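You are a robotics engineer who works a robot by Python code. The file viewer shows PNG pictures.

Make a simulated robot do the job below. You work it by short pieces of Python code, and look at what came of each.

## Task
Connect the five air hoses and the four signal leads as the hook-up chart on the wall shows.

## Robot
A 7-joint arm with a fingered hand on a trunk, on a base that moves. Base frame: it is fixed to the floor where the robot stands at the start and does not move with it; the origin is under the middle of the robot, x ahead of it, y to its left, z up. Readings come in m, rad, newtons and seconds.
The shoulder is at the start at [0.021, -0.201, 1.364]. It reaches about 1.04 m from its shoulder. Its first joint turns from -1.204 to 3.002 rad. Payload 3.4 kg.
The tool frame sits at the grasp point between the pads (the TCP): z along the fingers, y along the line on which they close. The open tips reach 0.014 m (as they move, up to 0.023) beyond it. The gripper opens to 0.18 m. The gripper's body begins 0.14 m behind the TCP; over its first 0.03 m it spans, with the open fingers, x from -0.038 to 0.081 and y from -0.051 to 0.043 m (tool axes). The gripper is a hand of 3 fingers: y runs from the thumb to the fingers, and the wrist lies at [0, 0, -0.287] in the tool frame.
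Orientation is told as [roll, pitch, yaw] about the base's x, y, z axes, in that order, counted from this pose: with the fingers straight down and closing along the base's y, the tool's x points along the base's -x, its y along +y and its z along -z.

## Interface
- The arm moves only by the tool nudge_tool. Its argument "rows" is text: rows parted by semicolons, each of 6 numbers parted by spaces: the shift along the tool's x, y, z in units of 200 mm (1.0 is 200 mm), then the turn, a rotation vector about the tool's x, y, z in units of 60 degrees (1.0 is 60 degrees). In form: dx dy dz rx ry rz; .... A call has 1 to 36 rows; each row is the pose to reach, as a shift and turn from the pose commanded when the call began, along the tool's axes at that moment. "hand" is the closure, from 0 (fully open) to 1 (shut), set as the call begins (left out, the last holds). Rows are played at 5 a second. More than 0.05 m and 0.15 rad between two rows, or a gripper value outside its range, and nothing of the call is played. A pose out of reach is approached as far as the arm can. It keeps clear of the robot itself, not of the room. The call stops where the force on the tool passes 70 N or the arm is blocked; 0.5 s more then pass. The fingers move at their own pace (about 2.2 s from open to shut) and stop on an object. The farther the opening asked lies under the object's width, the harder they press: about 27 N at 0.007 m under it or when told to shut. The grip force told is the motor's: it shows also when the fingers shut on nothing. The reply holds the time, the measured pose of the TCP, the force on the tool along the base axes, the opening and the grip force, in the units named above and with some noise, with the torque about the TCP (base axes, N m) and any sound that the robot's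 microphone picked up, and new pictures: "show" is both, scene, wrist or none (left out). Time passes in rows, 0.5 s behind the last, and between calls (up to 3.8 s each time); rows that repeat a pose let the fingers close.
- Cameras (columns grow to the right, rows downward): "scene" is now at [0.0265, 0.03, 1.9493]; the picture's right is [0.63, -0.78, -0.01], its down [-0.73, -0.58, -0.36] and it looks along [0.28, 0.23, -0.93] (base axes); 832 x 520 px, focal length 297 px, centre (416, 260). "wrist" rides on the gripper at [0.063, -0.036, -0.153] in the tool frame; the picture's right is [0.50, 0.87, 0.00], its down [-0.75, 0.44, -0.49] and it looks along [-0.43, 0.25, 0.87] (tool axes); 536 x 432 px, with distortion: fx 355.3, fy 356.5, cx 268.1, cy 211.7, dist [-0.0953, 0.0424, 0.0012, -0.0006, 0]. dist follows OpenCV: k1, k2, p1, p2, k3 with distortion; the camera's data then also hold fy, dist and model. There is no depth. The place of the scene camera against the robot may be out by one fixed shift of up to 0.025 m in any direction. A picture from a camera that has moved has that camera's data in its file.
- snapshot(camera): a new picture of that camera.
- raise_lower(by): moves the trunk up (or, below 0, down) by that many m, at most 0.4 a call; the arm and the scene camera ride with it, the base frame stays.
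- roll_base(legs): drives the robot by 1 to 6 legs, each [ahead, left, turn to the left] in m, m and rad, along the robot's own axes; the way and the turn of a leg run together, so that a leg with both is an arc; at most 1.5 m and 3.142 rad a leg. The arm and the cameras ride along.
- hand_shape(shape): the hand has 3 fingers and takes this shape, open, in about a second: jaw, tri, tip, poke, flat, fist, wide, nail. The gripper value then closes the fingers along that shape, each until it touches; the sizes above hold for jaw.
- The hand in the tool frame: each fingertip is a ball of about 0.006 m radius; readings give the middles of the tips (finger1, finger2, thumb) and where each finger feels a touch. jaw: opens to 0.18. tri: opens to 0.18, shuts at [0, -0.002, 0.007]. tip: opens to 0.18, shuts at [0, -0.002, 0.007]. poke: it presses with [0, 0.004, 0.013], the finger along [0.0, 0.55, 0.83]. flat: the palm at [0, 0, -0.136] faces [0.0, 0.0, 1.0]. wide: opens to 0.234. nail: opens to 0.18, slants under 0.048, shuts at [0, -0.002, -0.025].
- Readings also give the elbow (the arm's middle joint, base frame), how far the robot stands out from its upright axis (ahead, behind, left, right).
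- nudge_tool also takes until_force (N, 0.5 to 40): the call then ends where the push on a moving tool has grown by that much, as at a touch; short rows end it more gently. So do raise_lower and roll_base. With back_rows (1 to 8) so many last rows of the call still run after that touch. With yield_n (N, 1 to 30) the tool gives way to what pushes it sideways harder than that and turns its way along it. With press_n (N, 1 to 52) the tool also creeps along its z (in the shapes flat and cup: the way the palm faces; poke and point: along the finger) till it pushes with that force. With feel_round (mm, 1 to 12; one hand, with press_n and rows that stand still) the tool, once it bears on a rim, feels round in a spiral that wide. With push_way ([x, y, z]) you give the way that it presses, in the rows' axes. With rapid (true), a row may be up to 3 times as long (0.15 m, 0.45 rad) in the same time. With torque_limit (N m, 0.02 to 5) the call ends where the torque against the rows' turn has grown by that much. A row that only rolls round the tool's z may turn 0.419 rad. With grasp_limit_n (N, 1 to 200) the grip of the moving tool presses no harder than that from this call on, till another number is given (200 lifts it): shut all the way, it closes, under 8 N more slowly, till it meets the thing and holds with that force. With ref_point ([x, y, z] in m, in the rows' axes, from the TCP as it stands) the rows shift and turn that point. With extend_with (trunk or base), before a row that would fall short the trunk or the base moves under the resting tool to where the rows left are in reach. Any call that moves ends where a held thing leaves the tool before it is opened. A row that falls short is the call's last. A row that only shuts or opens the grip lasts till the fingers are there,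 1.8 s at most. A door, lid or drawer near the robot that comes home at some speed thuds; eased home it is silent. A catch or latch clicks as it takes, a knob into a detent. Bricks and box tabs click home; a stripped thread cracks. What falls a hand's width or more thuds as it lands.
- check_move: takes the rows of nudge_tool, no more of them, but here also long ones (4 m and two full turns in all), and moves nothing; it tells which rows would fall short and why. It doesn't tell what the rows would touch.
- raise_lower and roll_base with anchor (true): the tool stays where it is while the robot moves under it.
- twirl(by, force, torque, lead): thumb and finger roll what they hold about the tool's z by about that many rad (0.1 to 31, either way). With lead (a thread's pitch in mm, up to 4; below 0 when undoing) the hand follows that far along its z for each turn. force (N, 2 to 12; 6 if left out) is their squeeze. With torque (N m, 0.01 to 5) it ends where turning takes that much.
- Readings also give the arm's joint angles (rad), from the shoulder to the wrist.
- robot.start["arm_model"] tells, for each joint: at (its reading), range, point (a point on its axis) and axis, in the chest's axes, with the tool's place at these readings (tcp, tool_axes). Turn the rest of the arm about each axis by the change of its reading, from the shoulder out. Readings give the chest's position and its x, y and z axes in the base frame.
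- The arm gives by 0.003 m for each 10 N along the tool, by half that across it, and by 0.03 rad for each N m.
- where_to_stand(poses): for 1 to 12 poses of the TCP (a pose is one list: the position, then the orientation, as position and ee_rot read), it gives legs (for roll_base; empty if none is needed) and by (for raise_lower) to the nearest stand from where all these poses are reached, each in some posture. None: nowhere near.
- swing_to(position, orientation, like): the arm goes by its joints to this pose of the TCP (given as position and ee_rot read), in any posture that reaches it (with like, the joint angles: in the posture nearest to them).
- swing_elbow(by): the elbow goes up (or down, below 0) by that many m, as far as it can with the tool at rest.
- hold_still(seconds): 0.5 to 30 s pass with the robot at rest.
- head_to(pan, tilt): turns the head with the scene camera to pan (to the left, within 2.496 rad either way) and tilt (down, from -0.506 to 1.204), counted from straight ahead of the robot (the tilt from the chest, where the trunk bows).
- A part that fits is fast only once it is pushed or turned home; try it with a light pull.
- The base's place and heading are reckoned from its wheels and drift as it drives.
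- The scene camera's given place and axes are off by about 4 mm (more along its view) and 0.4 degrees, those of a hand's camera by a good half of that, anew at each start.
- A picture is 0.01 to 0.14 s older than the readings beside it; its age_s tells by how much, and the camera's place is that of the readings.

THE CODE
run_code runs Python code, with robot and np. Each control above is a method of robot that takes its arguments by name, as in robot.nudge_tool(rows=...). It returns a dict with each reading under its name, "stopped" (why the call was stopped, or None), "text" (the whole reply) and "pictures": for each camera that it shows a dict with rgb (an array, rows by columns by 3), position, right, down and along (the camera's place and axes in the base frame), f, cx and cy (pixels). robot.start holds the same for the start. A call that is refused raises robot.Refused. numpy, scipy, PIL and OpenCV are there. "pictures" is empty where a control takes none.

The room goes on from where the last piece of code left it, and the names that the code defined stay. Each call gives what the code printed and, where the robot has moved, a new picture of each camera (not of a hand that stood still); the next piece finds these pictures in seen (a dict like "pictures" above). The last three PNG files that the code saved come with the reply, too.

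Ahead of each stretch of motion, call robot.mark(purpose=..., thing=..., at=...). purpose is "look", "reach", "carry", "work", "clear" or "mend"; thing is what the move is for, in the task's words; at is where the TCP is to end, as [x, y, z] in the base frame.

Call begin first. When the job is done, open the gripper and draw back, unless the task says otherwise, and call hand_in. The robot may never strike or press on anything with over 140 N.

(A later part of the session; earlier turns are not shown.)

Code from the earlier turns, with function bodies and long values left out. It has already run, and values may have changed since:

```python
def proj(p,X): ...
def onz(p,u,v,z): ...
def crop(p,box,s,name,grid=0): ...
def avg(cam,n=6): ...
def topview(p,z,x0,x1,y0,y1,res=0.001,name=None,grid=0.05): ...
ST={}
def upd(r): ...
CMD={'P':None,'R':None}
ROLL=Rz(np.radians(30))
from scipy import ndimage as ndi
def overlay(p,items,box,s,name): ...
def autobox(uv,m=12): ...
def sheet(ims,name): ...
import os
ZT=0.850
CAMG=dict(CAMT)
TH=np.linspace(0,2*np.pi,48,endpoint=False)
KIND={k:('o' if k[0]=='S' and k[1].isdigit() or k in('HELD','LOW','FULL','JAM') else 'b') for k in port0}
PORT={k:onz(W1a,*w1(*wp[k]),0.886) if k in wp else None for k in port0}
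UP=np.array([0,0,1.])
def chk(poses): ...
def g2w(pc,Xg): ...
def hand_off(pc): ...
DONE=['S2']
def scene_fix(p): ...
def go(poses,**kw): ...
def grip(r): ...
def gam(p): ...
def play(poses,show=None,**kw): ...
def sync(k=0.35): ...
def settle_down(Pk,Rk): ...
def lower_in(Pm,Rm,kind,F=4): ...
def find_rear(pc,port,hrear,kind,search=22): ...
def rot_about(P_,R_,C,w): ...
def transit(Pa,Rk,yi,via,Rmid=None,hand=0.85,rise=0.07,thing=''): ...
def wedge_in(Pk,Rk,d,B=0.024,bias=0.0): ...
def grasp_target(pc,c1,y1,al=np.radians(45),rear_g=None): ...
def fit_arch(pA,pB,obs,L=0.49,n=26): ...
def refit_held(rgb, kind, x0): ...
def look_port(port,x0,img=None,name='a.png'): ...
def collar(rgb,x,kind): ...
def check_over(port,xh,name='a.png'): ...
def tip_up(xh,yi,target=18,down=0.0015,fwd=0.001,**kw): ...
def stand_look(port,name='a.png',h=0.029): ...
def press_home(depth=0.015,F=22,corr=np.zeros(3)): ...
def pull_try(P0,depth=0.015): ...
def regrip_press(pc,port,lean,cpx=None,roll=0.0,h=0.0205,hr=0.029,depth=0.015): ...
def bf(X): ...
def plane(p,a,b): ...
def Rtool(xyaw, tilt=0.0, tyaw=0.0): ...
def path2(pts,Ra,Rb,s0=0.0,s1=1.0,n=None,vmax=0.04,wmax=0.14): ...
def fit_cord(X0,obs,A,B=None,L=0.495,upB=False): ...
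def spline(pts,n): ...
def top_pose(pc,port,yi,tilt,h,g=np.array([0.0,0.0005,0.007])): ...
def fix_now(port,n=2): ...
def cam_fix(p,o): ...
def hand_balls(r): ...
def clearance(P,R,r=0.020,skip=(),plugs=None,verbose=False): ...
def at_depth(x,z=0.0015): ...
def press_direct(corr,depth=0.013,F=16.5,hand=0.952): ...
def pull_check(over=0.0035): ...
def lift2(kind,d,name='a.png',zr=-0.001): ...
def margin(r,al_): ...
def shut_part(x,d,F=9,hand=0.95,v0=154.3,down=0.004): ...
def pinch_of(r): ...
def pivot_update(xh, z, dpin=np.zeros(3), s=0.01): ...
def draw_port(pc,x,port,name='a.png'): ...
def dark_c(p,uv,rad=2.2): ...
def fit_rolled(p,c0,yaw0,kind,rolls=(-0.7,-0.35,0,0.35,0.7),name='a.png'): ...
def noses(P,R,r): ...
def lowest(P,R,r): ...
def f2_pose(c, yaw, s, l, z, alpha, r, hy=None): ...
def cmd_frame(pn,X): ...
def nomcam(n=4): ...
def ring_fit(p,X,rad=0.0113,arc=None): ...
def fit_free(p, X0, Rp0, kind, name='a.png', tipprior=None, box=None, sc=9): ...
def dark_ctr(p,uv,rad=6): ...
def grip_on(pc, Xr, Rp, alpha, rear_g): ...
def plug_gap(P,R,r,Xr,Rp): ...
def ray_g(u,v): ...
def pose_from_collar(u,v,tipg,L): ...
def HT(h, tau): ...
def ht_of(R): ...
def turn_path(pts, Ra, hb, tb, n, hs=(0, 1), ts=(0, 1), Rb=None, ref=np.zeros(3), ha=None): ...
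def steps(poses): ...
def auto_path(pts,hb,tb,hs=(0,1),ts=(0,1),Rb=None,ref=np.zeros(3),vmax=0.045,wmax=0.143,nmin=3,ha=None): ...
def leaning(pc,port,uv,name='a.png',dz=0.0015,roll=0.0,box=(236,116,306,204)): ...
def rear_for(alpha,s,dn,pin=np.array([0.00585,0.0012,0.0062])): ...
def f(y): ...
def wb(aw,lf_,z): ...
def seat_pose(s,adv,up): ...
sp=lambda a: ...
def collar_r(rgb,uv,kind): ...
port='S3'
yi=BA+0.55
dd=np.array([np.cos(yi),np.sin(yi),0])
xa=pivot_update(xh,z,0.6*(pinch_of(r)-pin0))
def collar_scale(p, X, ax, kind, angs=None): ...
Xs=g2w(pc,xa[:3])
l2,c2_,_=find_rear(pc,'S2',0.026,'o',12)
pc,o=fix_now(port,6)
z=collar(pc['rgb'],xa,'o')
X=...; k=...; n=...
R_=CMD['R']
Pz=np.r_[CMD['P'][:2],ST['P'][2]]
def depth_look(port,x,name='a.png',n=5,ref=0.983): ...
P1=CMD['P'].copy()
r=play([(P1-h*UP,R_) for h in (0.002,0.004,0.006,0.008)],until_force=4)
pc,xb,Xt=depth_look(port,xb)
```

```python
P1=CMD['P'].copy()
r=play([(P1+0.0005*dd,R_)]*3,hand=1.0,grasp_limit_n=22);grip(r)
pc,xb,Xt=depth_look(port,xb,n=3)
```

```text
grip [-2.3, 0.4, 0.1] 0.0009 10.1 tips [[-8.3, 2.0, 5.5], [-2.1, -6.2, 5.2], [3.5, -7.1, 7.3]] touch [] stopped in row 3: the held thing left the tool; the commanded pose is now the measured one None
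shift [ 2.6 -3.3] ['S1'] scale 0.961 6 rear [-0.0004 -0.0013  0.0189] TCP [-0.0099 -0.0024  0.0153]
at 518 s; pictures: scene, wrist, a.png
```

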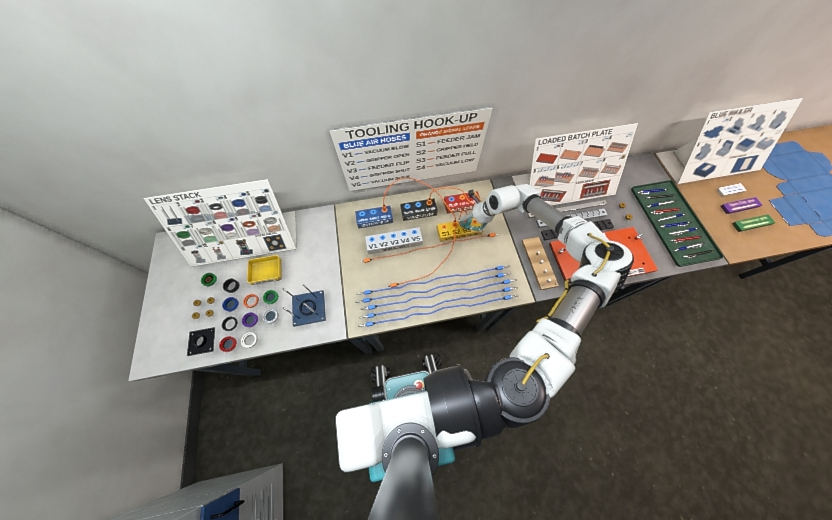

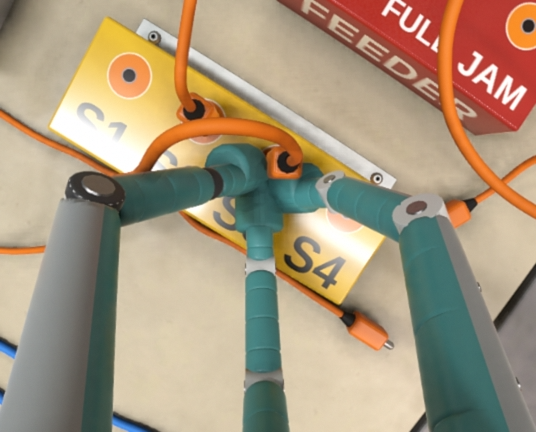

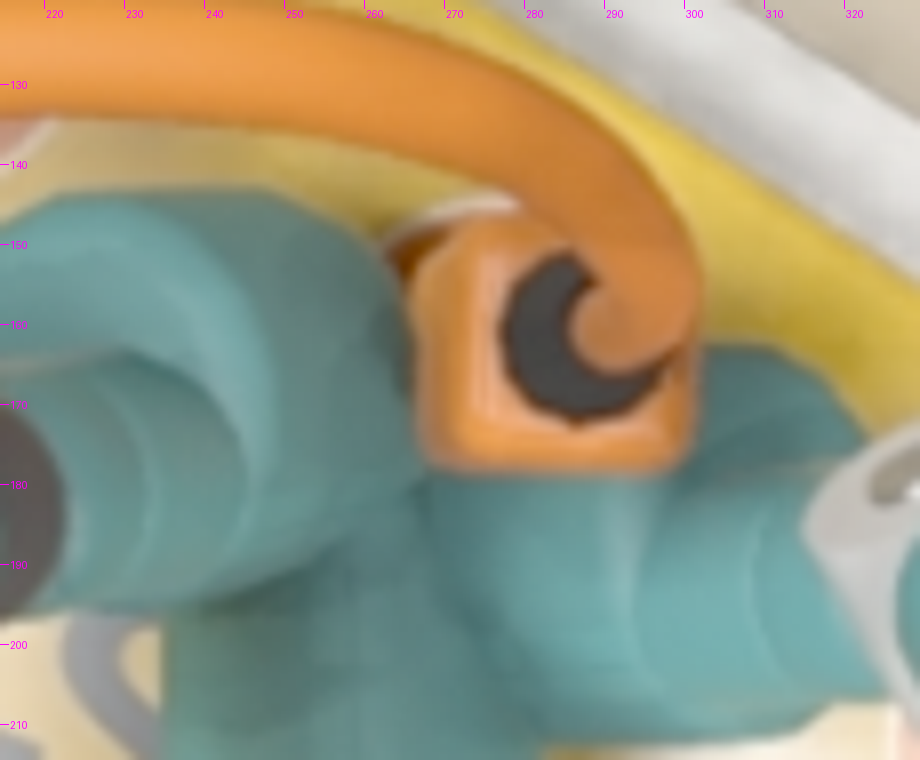

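```python
P0=CMD['P'].copy();R_=CMD['R']
robot.mark(purpose='work',thing='press the orange plug home in S3',at=(P0+0.02*UP).tolist())
r=play([(P0-0.004*dd+0.001*UP,R_),(P0-0.009*dd+0.004*UP,R_)]);grip(r)
Wb,_=avg('wrist',2);a=crop(gam(Wb),(215,100,330,215),5,'t.png',10)
P1=CMD['P'].copy()
r=play([(P1+0.003*UP,R_),(P1+0.007*UP,R_)],hand=0.865);grip(r)
pc,o=fix_now(port,3);b=crop(gam(pc),(215,100,330,215),5,'t.png',10);sheet([a,b],'a.png');os.remove('t.png');print(list(o))
```

```text
grip [-0.3, -1.2, 0.2] 0.0 20.2 tips [[-18.1, -11.6, -1.5], [12.2, -11.4, -0.9], [-3.5, 7.0, -0.9]] touch [] None None
grip [0.1, -0.8, 0.8] 0.0233 0.1 tips [[8.5, 16.5, 8.0], [-18.5, -0.3, 7.0], [9.4, -15.7, 6.8]] touch [] None None
['S1', 'S4', 'JAM']
at 520 s; pictures: scene, wrist, a.png
```

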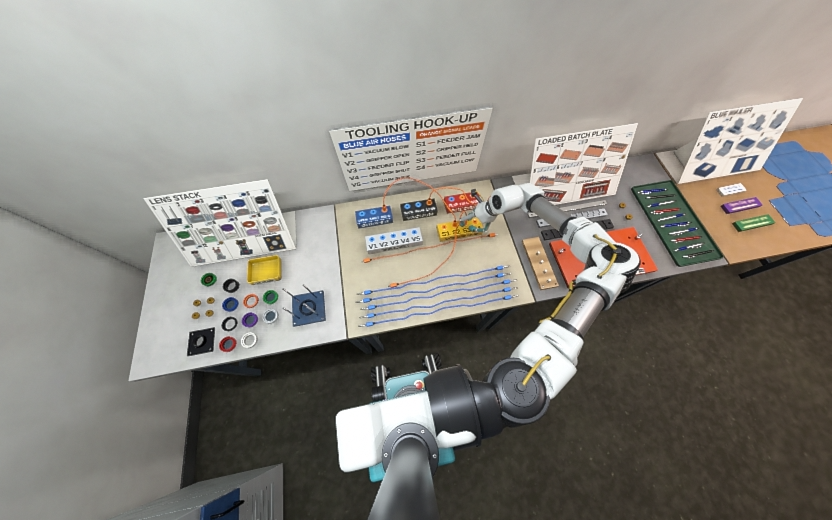

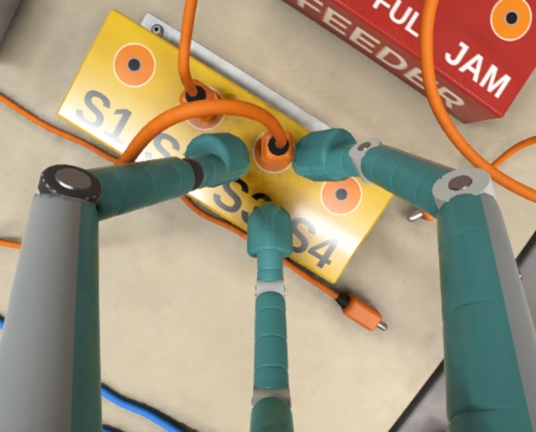

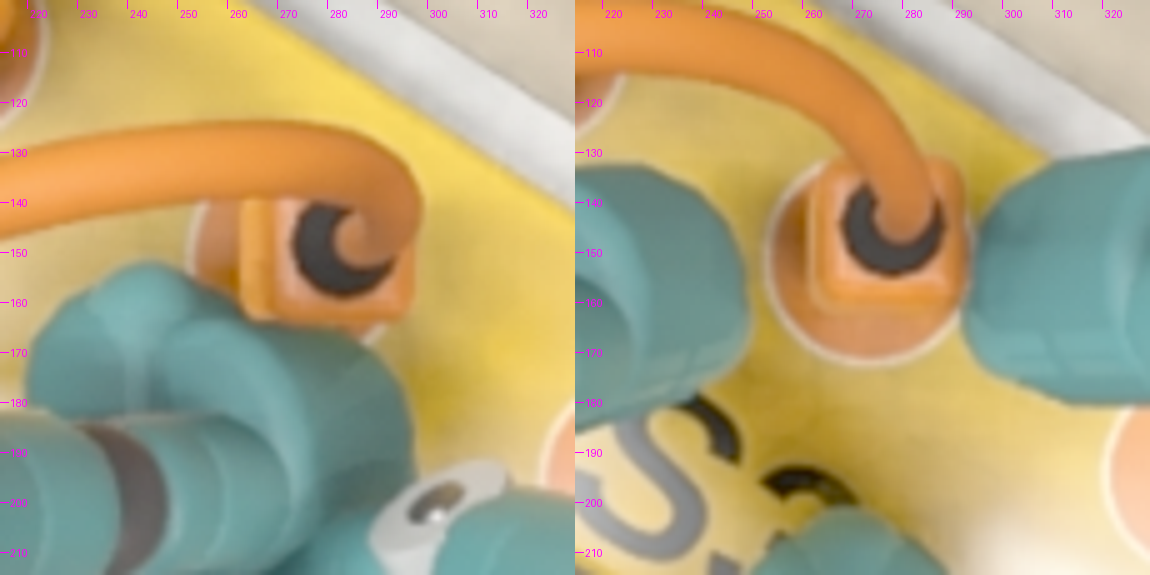

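```python
pc,o=fix_now(port,6)
def ray_w(p,u,v):
    X=onz(p,u,v,p['position'][2]-0.1);w=X-p['position'];return w/np.linalg.norm(w)
DIA={'o':0.0046,'b':0.006}
def cord3d(p,pts,kind,name=None):
    # depth along a cord from its apparent width; pts are pixels on it, in order
    pts=np.array(pts,float);a=p['rgb'].astype(float);out=[];marks=[]
    cm=(a[...,0]-a[...,2])/(a.sum(2)+30)*(1 if kind=='o' else -1)+(0.8*(a[...,0]-a[...,1])/(a.sum(2)+30) if kind=='o' else 0)
    for i,q in enumerate(pts):
        t=pts[min(i+1,len(pts)-1)]-pts[max(i-1,0)];t/=np.linalg.norm(t);n=np.array([-t[1],t[0]]);s=np.arange(-16,16.01,0.25)
        g=(a[...,0]-a[...,1])/(a[...,0]+a[...,1]+20) if kind=='o' else (a[...,2]-a[...,0])/(a[...,2]+a[...,0]+20)
        v=np.mean([ndi.map_coordinates(g,[(q+k*t)[1]+s*n[1],(q+k*t)[0]+s*n[0]],order=1,mode='nearest') for k in (-1,0,1)],0)
        j=np.argmax(ndi.gaussian_filter1d(v,6)-np.abs(s)*0.004);pk=np.median(v[max(0,j-8):j+9]);e=[]
        for sg in (-1,1):
            w=v[j::sg] if sg<0 else v[j:];bg=np.min(w[:56]);k=np.argmax(w<(pk+bg)/2);e.append(s[j]+sg*k*0.25)
        A,B=ray_w(p,*(q+e[0]*n)),ray_w(p,*(q+e[1]*n));rng=DIA[kind]/np.linalg.norm(A-B);out.append(p['position']+rng*(A+B)/2);marks+=[q+e[0]*n,q+e[1]*n]
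    if name: overlay(gam(p),[('pts',np.array(marks),(255,0,255))],autobox(np.array(marks),25),4,name)
    return np.array(out)
C4=cord3d(pc,[(277,132),(268,121),(252,112),(232,107),(212,106),(190,108),(170,115),(152,127),(138,142),(128,157)],'o','a.png')
dd=np.array([np.cos(yi),np.sin(yi),0]);lf=np.array([-dd[1],dd[0],0])
print((np.c_[(C4-PORT[port])@dd,(C4-PORT[port])@lf,(C4-PORT[port])[:,2]]*1000).round())
print(cord3d(pc,[(300,268),(315,281),(330,293)],'o')[:,2]-ZT)
lean,cpx,rad=find_rear(pc,port,0.031,'o',14);print(lean,lean@dd,lean@lf,hand_off(pc)[0]-PORT[port])
```

```text
[[  5.   1.  71.]
 [  9.   3.  67.]
 [ 10.   9.  81.]
 [ 10.  14.  91.]
 [ 15.  28.  36.]
 [ 27.  58. -70.]
 [  8.  33.  87.]
 [  5.  39.  85.]
 [  1.  48.  74.]
 [ -4.  53.  70.]]
[0.0189 0.0128 0.0292]
[0.0028 0.0004 0.    ] 0.0023904277863930025 -0.0014277236186689844 [-0.0155 -0.0082  0.026 ]
at 520 s; pictures: a.png
```

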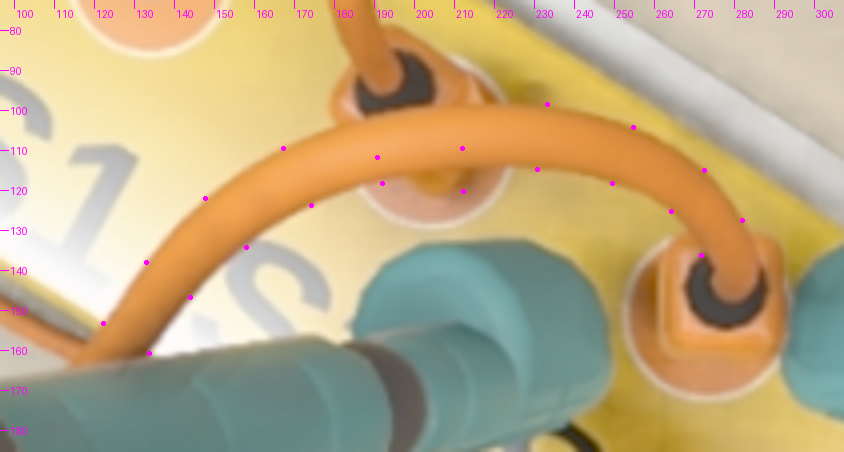

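```python
Xp=PORT[port]+0.031*UP+lean
CO4=np.array([PORT[port]+0.001*(f*dd+l*lf+h*UP) for f,l,h in [(2.4,-1.4,31),(3,-1.8,39),(5,-1,50),(9,3,62),(11,10,74),(11,17,82),(10,27,84),(8,37,80),(4,46,72),(0,53,64),(-6,58,55),(-20,63,38)]])
def dens(C,n=6): return np.concatenate([np.linspace(a,b,n,endpoint=False) for a,b in zip(C[:-1],C[1:])]+[C[-1:]])
def cord_gap(P,R,r,C,rad=0.0023):
    B,N=hand_balls(r);X=P+B[:,:3]@(R@ROLL.T).T;D=np.linalg.norm(X[:,None]-dens(C)[None],axis=2).min(1)-B[:,3]-rad;i=np.argmin(D);return N[i],round(float(D[i]),4)
Pv,Gv=hand_off(pc);off=CMD['P']-Pv;NC=np.array([0,0.0012,0.007])
Rpl=np.stack([-UP,-lf,np.cross(-UP,-lf)],1)
N0=CMD['P']+CMD['R']@ROLL.T@NC;N1=Xp+0.0095*UP+0.3*lean+off;print(N0-N1)
for hb in (1.6,1.8):
    poses=auto_path([N0,N0+0.011*UP+0.003*dd-0.002*lf,N1+0.002*UP-0.003*dd-0.002*lf,N1],hb,np.radians(11),hs=(0.15,1),ts=(0.1,0.9),ref=NC)
    print(hb,chk(poses))
    for P,R in poses: print('  ',plug_gap(P-off,R,0.0205,Xp,Rpl),cord_gap(P-off,R,0.0205,CO4),clearance(P,R,0.0205))
    print('closed',cord_gap(P-off,R,0.009,CO4[3:]))
```

```text
[-0.0163 -0.0081 -0.0211]
1.6 every row is in reach
   ('f1 thimble', -0.0016) ('th mid', 0.0031) (0.0078, 'f2 thimble / block')
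   ('f1 thimble', -0.0012) ('th mid', 0.003) (0.0102, 'f2 thimble / block')
   ('f1 thimble', -0.0005) ('f1 thimble', 0.0035) (0.0119, 'th thimble / S2')
   ('f1 nose', 0.0002) ('f1 thimble', 0.0024) (0.0143, 'th thimble / S2')
   ('f1 nose', 0.002) ('f1 thimble', 0.0023) (0.0174, 'th thimble / S2')
   ('f1 nose', 0.0048) ('f1 thimble', 0.0028) (0.0208, 'th thimble / S2')
   ('f1 nose', 0.0074) ('f1 thimble', 0.0036) (0.023, 'th thimble / S2 collar')
   ('f1 nose', 0.0095) ('f1 thimble', 0.0047) (0.0241, 'th thimble / S2 collar')
   ('f2 nose', 0.0093) ('f1 thimble', 0.0054) (0.0241, 'th thimble / S2 collar')
   ('f2 nose', 0.0072) ('f1 thimble', 0.0062) (0.0236, 'th thimble / S2 collar')
   ('f2 nose', 0.0057) ('f1 thimble', 0.007) (0.0231, 'th thimble / S2 collar')
closed ('f1 thimble', 0.0003)
1.8 every row is in reach
   ('f1 thimble', -0.0016) ('th mid', 0.0031) (0.0075, 'f2 thimble / block')
   ('f1 thimble', -0.0014) ('th mid', 0.0029) (0.0094, 'f2 thimble / block')
   ('f1 thimble', -0.001) ('th mid', 0.0037) (0.0112, 'th thimble / S2')
   ('f1 thimble', -0.0003) ('f1 thimble', 0.0027) (0.0131, 'th thimble / S2')
   ('f1 nose', -0.0001) ('f1 thimble', 0.0016) (0.0156, 'th thimble / S2')
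   ('f1 nose', 0.0016) ('f1 thimble', 0.0014) (0.0187, 'th thimble / S2')
   ('f1 nose', 0.004) ('f1 thimble', 0.0017) (0.0219, 'th thimble / S2')
   ('f1 nose', 0.0065) ('f1 thimble', 0.0023) (0.0247, 'th thimble / S2')
   ('f1 nose', 0.0088) ('f1 thimble', 0.0031) (0.0266, 'th thimble / S2 collar')
   ('f2 nose', 0.0103) ('f1 thimble', 0.0039) (0.0276, 'th thimble / S2 collar')
   ('f2 nose', 0.0089) ('f1 thimble', 0.0047) (0.0277, 'th thimble / S2')
   ('f2 nose', 0.0075) ('f1 thimble', 0.0056) (0.0265, 'f1 thimble / S2')
   ('f2 nose', 0.0066) ('f1 thimble', 0.0065) (0.0246, 'f1 thimble / S2')
closed ('f1 thimble', -0.0009)
at 520 s; pictures: scene, wrist
```

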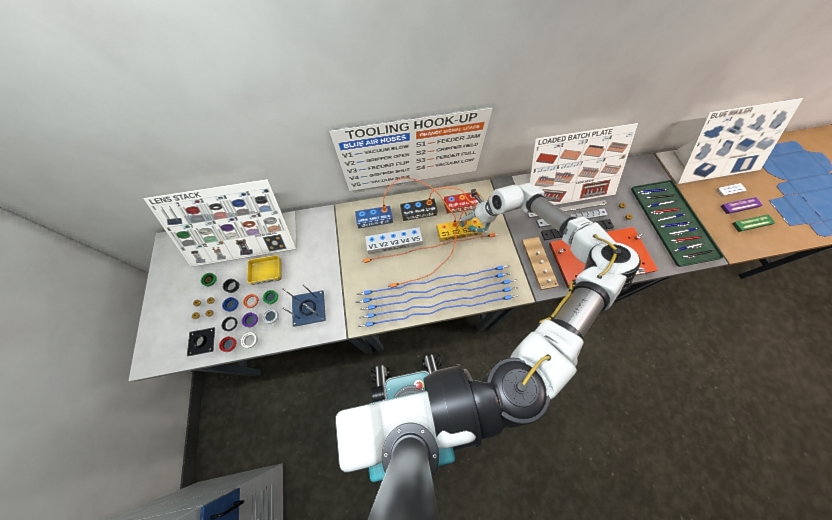

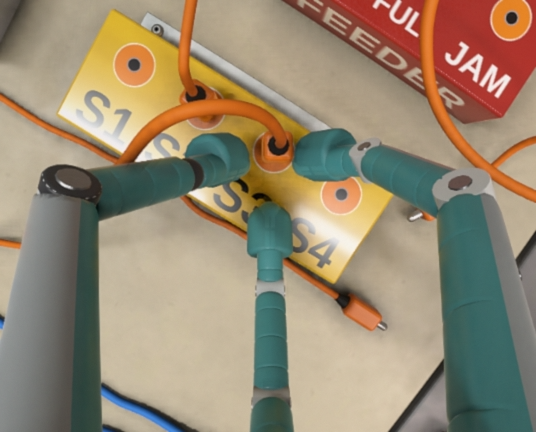

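```python
poses=auto_path([N0,N0+0.008*UP+0.001*dd-0.0045*lf,N1+0.003*UP-0.004*dd-0.003*lf,N1],1.6,np.radians(11),hs=(0.22,1),ts=(0.15,0.9),ref=NC)
print([(plug_gap(P-off,R,0.0205,Xp,Rpl)[1],cord_gap(P-off,R,0.0205,CO4)[1]) for P,R in poses])
robot.mark(purpose='work',thing='press the orange plug home in S3',at=poses[-1][0].tolist())
r=go(poses,hand=0.84);grip(r)
pc,o=fix_now(port,4);lean,cpx,rad=find_rear(pc,port,0.031,'o',25);Pv,Gv=hand_off(pc);print(list(o),lean,cpx,Gv.T@(PORT[port]+0.031*UP+lean-Pv))
overlay(gam(pc),[('hull',cpx+np.c_[np.cos(TH),np.sin(TH)]*rad,(0,255,255)),('pts',proj(pc,PORT[port]+np.outer([0,0.031],UP)),(255,0,0)),('pts',proj(CAMG,NC),(0,255,0))],(215,115,325,225),8,'a.png')
```

```text
[(-0.001, 0.0033), (0.0003, 0.0039), (0.0021, 0.0046), (0.0042, 0.0057), (0.0054, 0.0072), (0.0072, 0.0068), (0.009, 0.0063), (0.0101, 0.0058), (0.0108, 0.0056), (0.0094, 0.0057), (0.0072, 0.0063), (0.0057, 0.007)]
grip [-0.1, -0.3, 0.5] 0.0278 0.1 tips [[10.2, 17.3, 7.8], [-20.2, -0.7, 7.8], [10.4, -18.1, 7.5]] touch [] None None
['FLIP'] [0.0027 0.0001 0.    ] [270.6367 175.6779] [-0.0019  0.0013  0.0169]
at 523 s; pictures: scene, wrist, a.png
```

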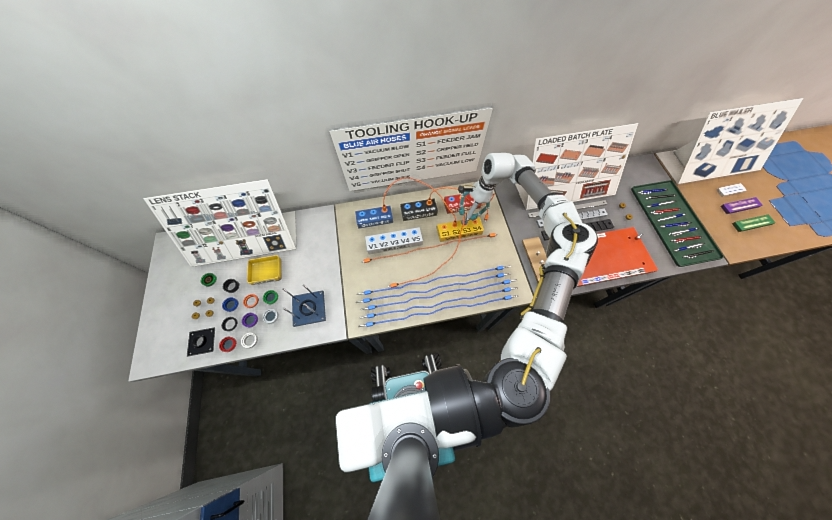

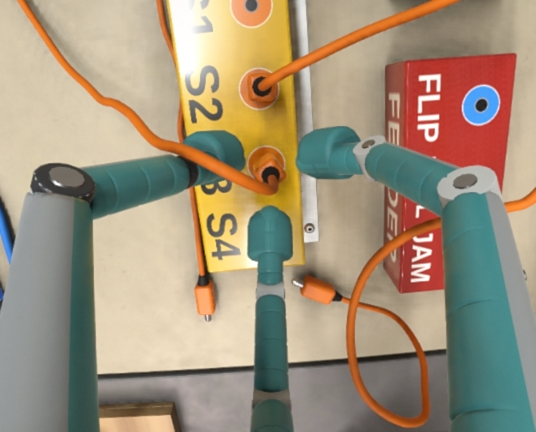

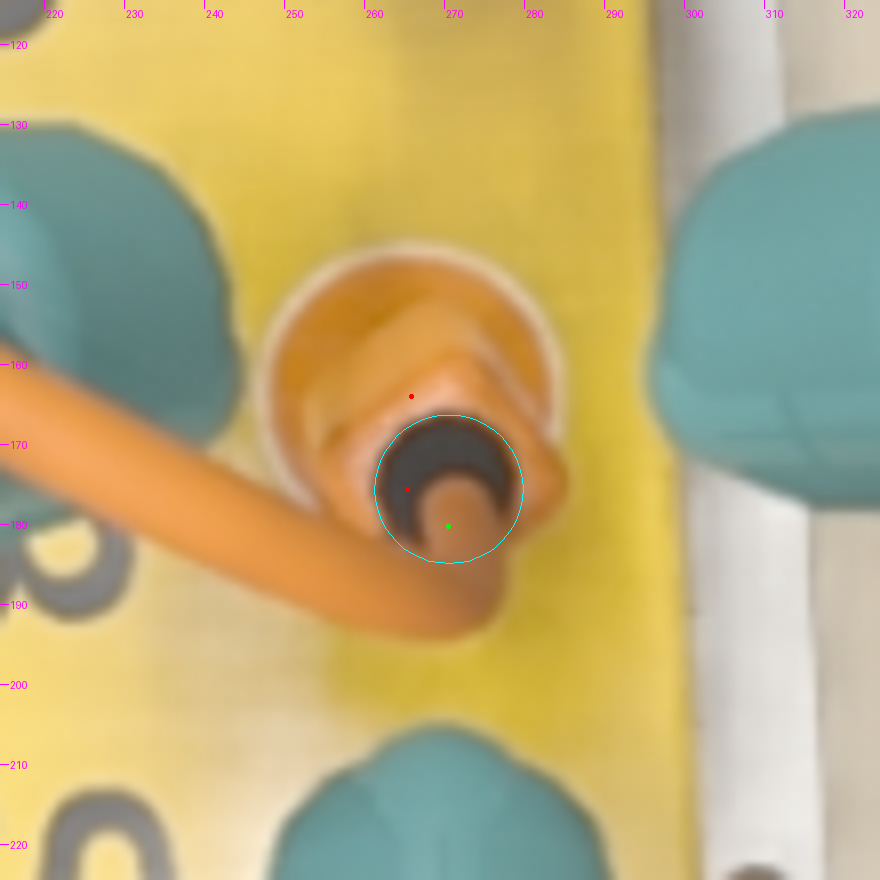

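```python
P0=CMD['P'].copy();R_=CMD['R']
r=play([(P0,R_)]*2,hand=0.965,grasp_limit_n=8);grip(r)
Wb,_=avg('wrist',2);a=crop(gam(Wb),(215,115,325,225),5,'t.png',10)
P1=P0-1.25*lean
r=play([(P0+0.6*(P1-P0)-0.001*UP,R_)]+[(P1-h*UP,R_) for h in (0.003,0.005,0.007,0.009)],until_force=3.5);grip(r);print(ST['P']-P1)
if r['stopped']: CMD['P'],CMD['R']=np.r_[P1[:2],ST['P'][2]],R_
pc,o=fix_now(port,3);b=crop(gam(pc),(215,115,325,225),5,'t.png',10);sheet([a,b],'a.png');os.remove('t.png')
print(list(o),g2w(pc,NC)-PORT[port])
```

```text
grip [-0.6, 0.5, -0.9] 0.0053 0.1 tips [[3.4, 9.0, 7.2], [-9.8, -0.1, 8.2], [5.2, -8.3, 8.6]] touch [] None None
grip [-0.4, -0.1, 1.7] 0.0063 0.1 tips [[3.4, 9.0, 7.2], [-9.1, -0.9, 7.1], [5.2, -8.3, 8.6]] touch [None, [-7.0, 0.2, 12.9], None] stopped in row 5: the force on the tool changed by as much as was asked; the commanded pose now lies on the row's line, as far along as the tool got None
[-0.0001  0.0001 -0.002 ]
['FLIP', 'FULL'] [-0.0008 -0.0008  0.0367]
at 527 s; pictures: scene, wrist, a.png
```

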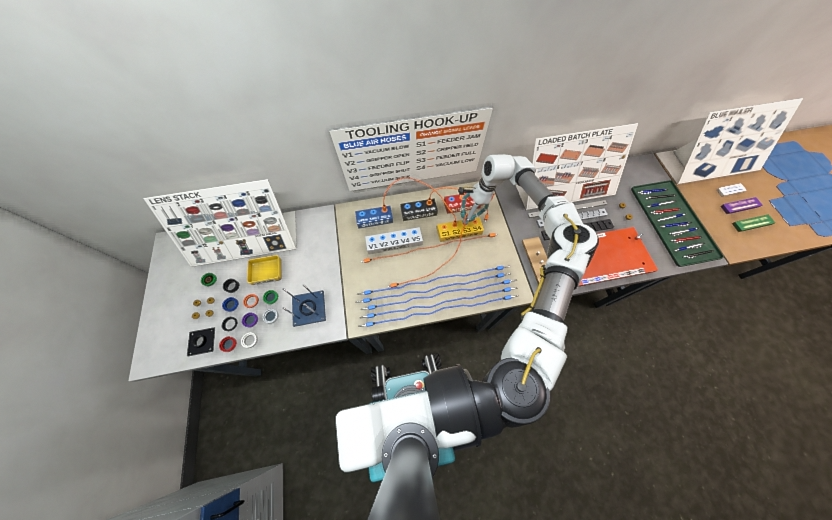

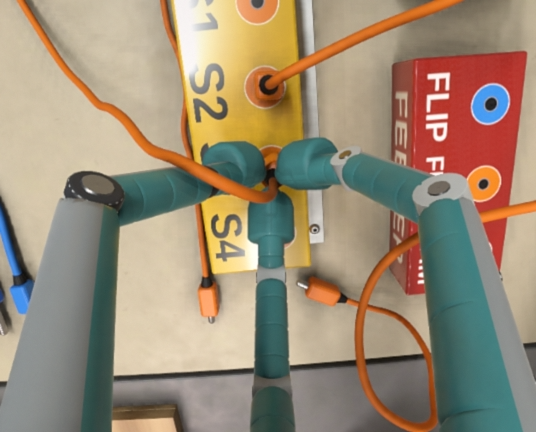

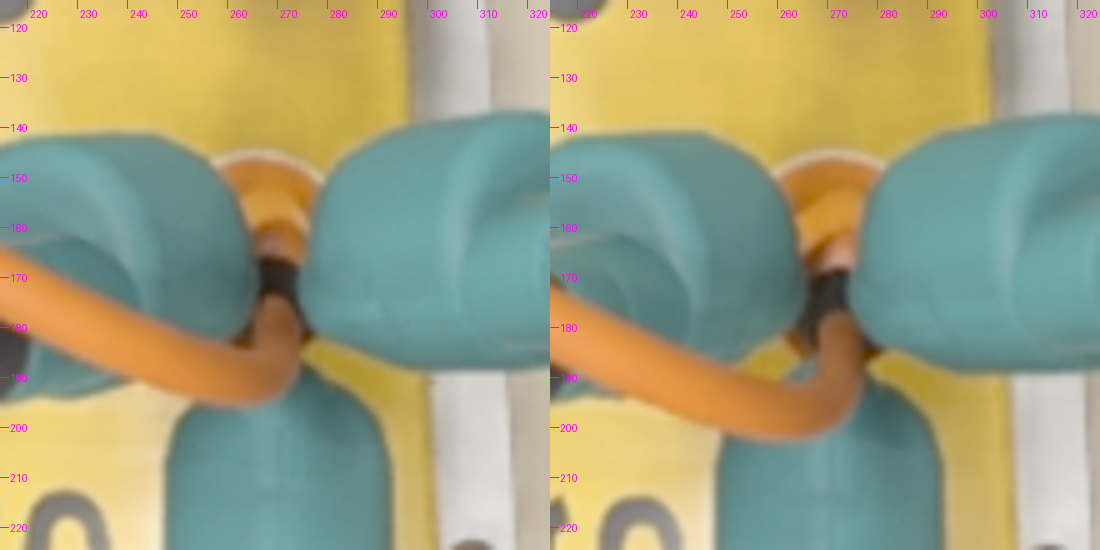

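```python
P1=CMD['P']+np.array([0.0007,0.0007,0]);z0=ST['P'].copy()
robot.mark(purpose='work',thing='press the orange plug home in S3',at=(P1-0.006*UP).tolist())
r=play([(P1-h*UP,R_) for h in (0.003,0.0065,0.010,0.013)]);grip(r);print((ST['P']-z0)*1000)
pc,o=fix_now(port,3);crop(gam(pc),(215,115,325,225),8,'a.png',10);print(list(o),g2w(pc,NC)-PORT[port])
```

```text
grip [-1.7, -2.2, 16.5] 0.0071 0.0 tips [[3.4, 9.0, 7.2], [-3.2, -0.3, 5.8], [5.3, -8.6, 7.0]] touch [[3.8, 3.5, 9.0], [-2.5, -1.7, 10.4], [2.9, -5.2, 10.1]] None None
[ 3.1  0.9 -6.4]
['FLIP', 'FULL'] [ 0.001  -0.0003  0.0305]
at 529 s; pictures: scene, wrist, a.png
```

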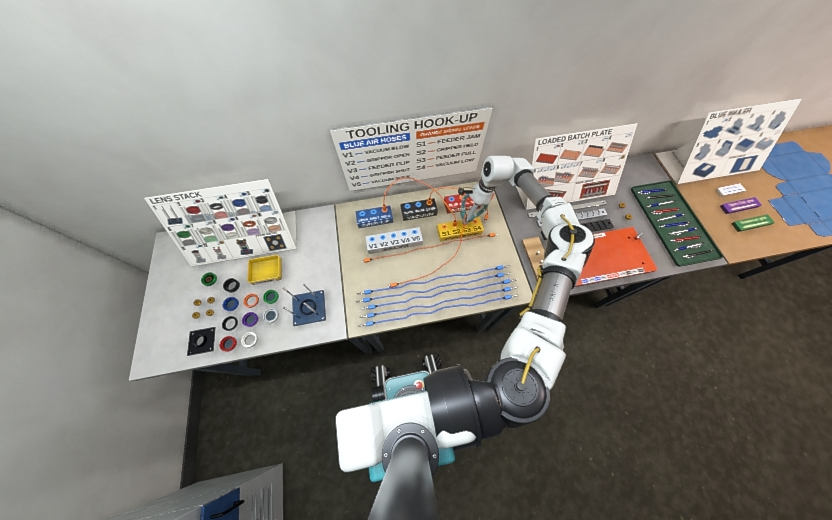

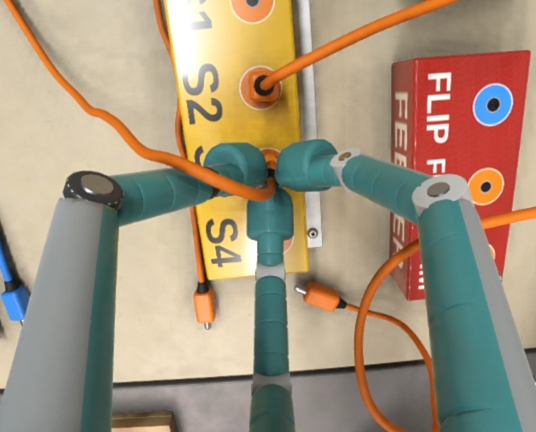

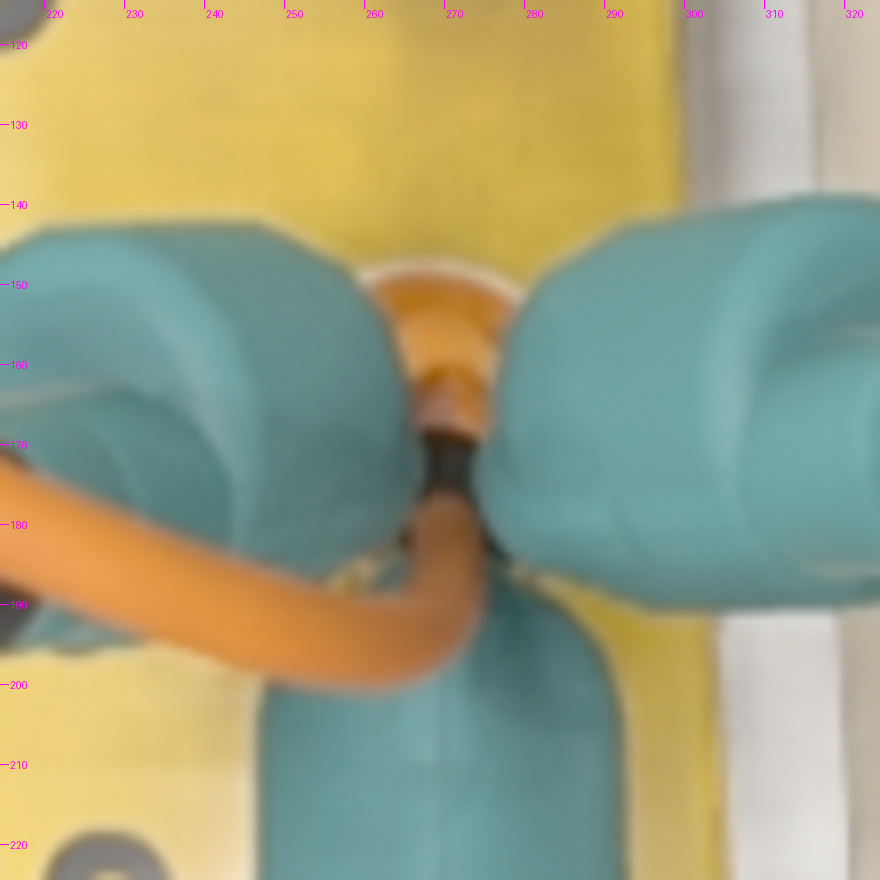

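```python
P1=P1+np.array([-0.001,0.0,0])
for h in (0.0165,0.020):
    r=play([(P1-h*UP,R_)]);grip(r);print((ST['P']-z0)*1000)
    if r.get('heard') or r['stopped']: break
pc,o=fix_now(port,3);crop(gam(pc),(215,115,325,225),8,'a.png',10);print(list(o),g2w(pc,NC)-PORT[port])
```

```text
grip [-2.1, -1.7, 18.8] 0.0077 0.1 tips [[3.4, 9.0, 7.2], [-7.7, 0.2, 6.1], [5.3, -8.6, 7.0]] touch [None, [-6.7, -0.3, 12.0], None] None None
[ 1.8  0.9 -7.9]
grip [-2.4, -2.1, 23.1] 0.0077 0.0 tips [[3.4, 9.0, 7.2], [-7.7, 0.2, 6.1], [5.3, -8.6, 7.0]] touch [None, [-7.0, -0.9, 12.2], None] None None
[ 1.8  0.7 -8.1]
['FLIP', 'FULL'] [0.0012 0.0002 0.0296]
at 530 s; pictures: scene, wrist, a.png
```

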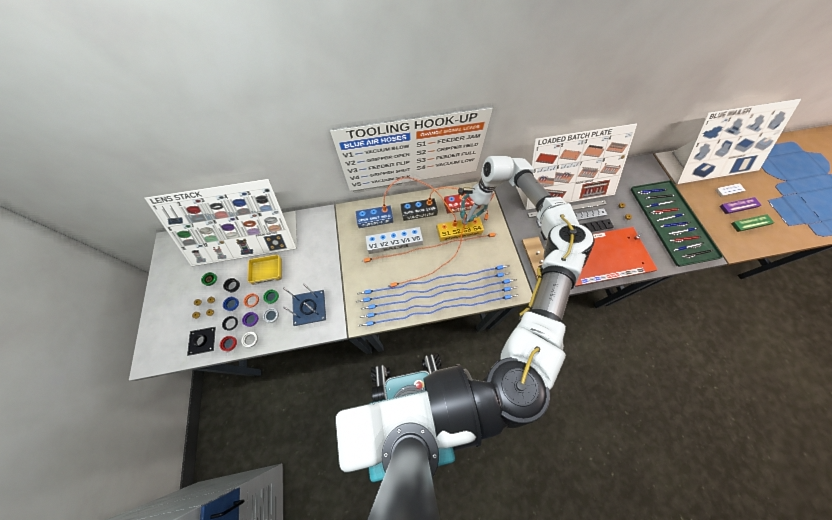

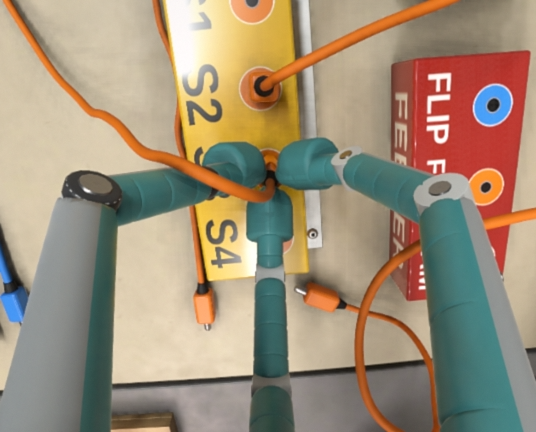

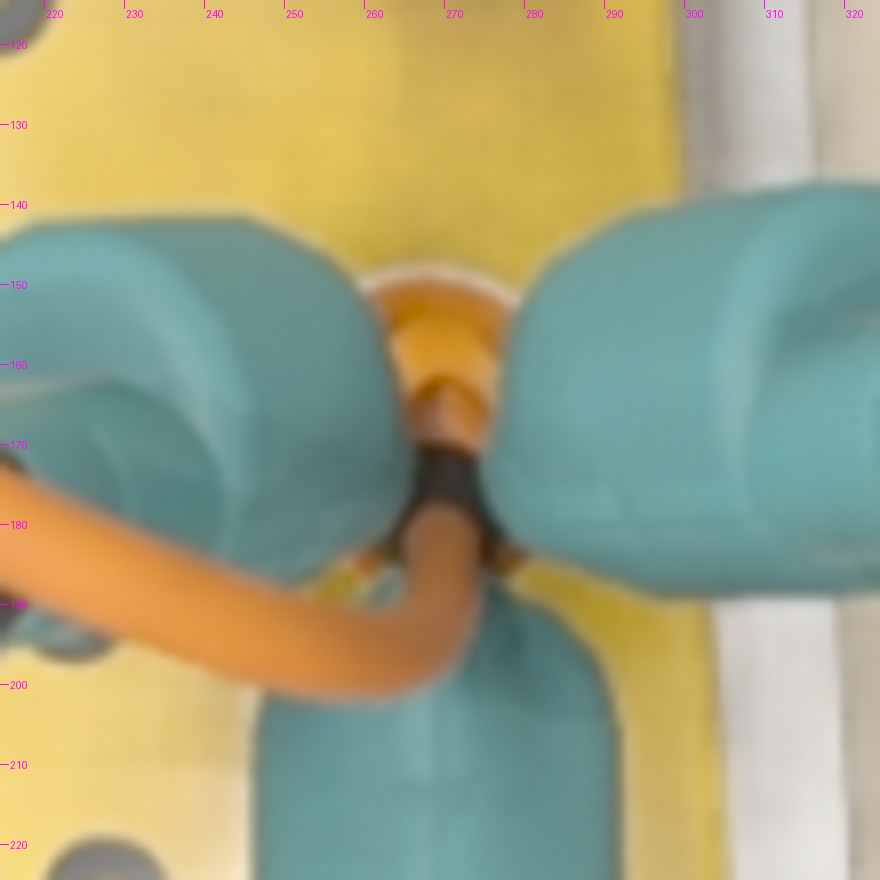

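```python
print(r['text'].split('\n')[-3:])
Pn=np.r_[P1[:2],ST['P'][2]+0.0022]
r=play([(Pn-0.005*UP,R_),(Pn,R_)]);grip(r)
robot.mark(purpose='work',thing='light pull on the orange plug in S3',at=(Pn+0.004*UP).tolist())
r=play([(Pn,R_)]*2,hand=1.0,grasp_limit_n=9);grip(r);z1=ST['P'].copy()
r=play([(Pn+0.002*UP,R_),(Pn+0.004*UP,R_)]);grip(r);print((ST['P']-z1)*1000)
pc,o=fix_now(port,3);crop(gam(pc),(215,115,325,225),8,'a.png',10);print(list(o),g2w(pc,NC)-PORT[port])
```

```text
['chest position: [0.0404, 0.2994, 1.3582]', 'chest axes: [[0.992, 0.126, -0.0029], [-0.126, 0.992, 0.0038], [0.0034, -0.0034, 1.0]]', 'head pan, tilt: [-0.199, 1.15]']
grip [0.8, -0.5, 0.8] 0.0085 0.0 tips [[5.0, 9.0, 7.3], [-11.8, -0.2, 7.2], [5.3, -8.6, 7.0]] touch [None, [-11.1, 0.5, 13.9], None] None None
grip [0.8, -1.8, 0.7] 0.0058 7.4 tips [[4.0, 6.8, 6.4], [-11.8, -0.2, 7.2], [3.2, -6.3, 6.8]] touch [[2.2, 3.4, 7.6], [-11.4, 0.5, 13.6], [1.3, -1.6, 7.2]] None None
grip [-0.4, 0.2, -4.0] 0.0028 5.1 tips [[3.7, 7.8, 8.6], [-7.9, 0.2, 7.6], [3.2, -6.3, 6.8]] touch [[0.6, 3.6, 10.0], [-3.2, 0.7, 8.2], None] None None
[-0.4  1.7  1.5]
['FLIP', 'FULL'] [-0.0022  0.0012  0.034 ]
at 534 s; pictures: scene, wrist, a.png
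```

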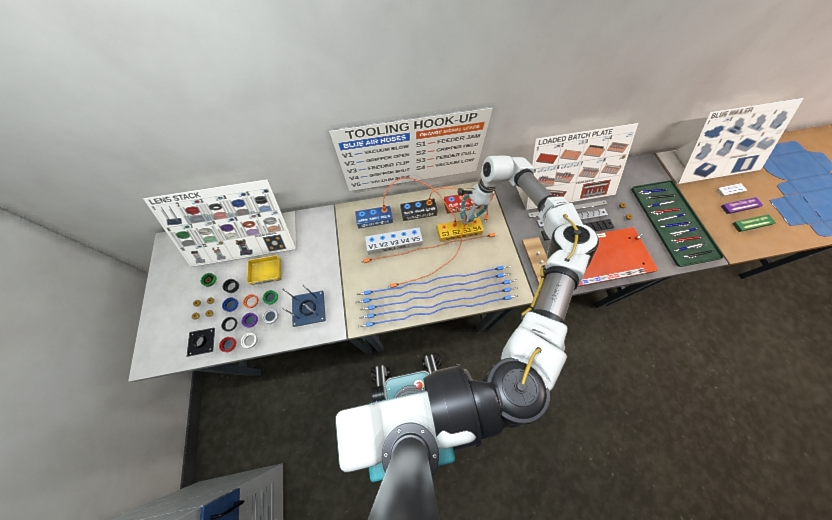

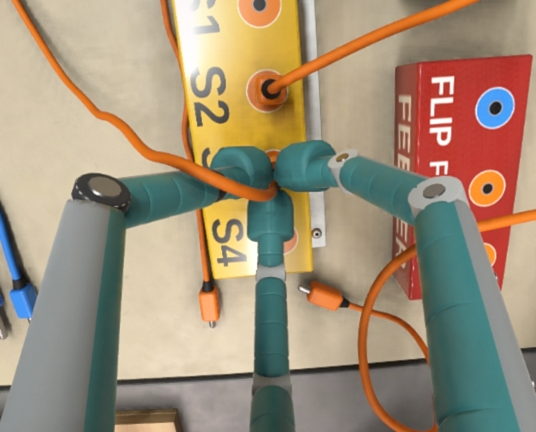

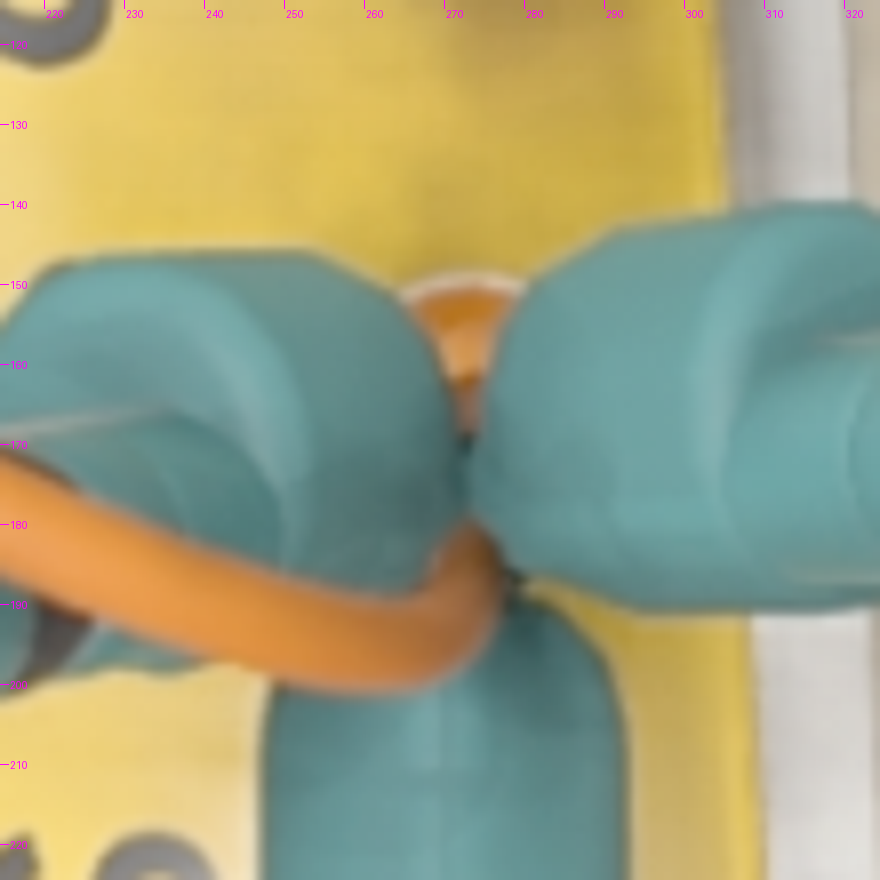

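```python
DONE.append('S3')
P0=CMD['P']-0.002*UP;R_=CMD['R'];h0,t0=ht_of(R_);hd=np.array([np.cos(h0),np.sin(h0),0])
Pe=np.array([0.56,0.02,1.03])
poses=[(P0,R_)]+auto_path([P0,P0-0.02*hd+0.012*UP,P0-0.05*hd+0.04*UP+[-0.015,0,0],[0.62,-0.04,1.02],Pe],0.35,0.0,hs=(0.42,1),ts=(0.4,1))
print(len(poses),steps(poses))
robot.mark(purpose='clear',thing='orange plug in S3',at=Pe.tolist())
r=go(poses,hand=0.85);sync();grip(r)
r=upd(robot.hand_shape(shape='jaw'));print(r['width'],r['stopped'])
Sx,_=avg('scene',6);S_=scene_fix(Sx);print(S_.get('n'))
crop(gam(Sx),(335,160,535,335),6,'a.png',10)
topview(S_,0.857,0.30,0.66,0.18,0.56,res=0.0004,name='b.png',grid=0.02)
```

```text
22 (np.float64(0.017), 0.137)
grip [-0.5, 0.2, 0.0] 0.0267 0.1 tips [[9.5, 16.7, 7.5], [-18.6, -0.4, 7.3], [9.7, -16.9, 6.4]] touch [] None None
0.1793 None
12
at 541 s; pictures: scene, wrist, a.png, b.png
```

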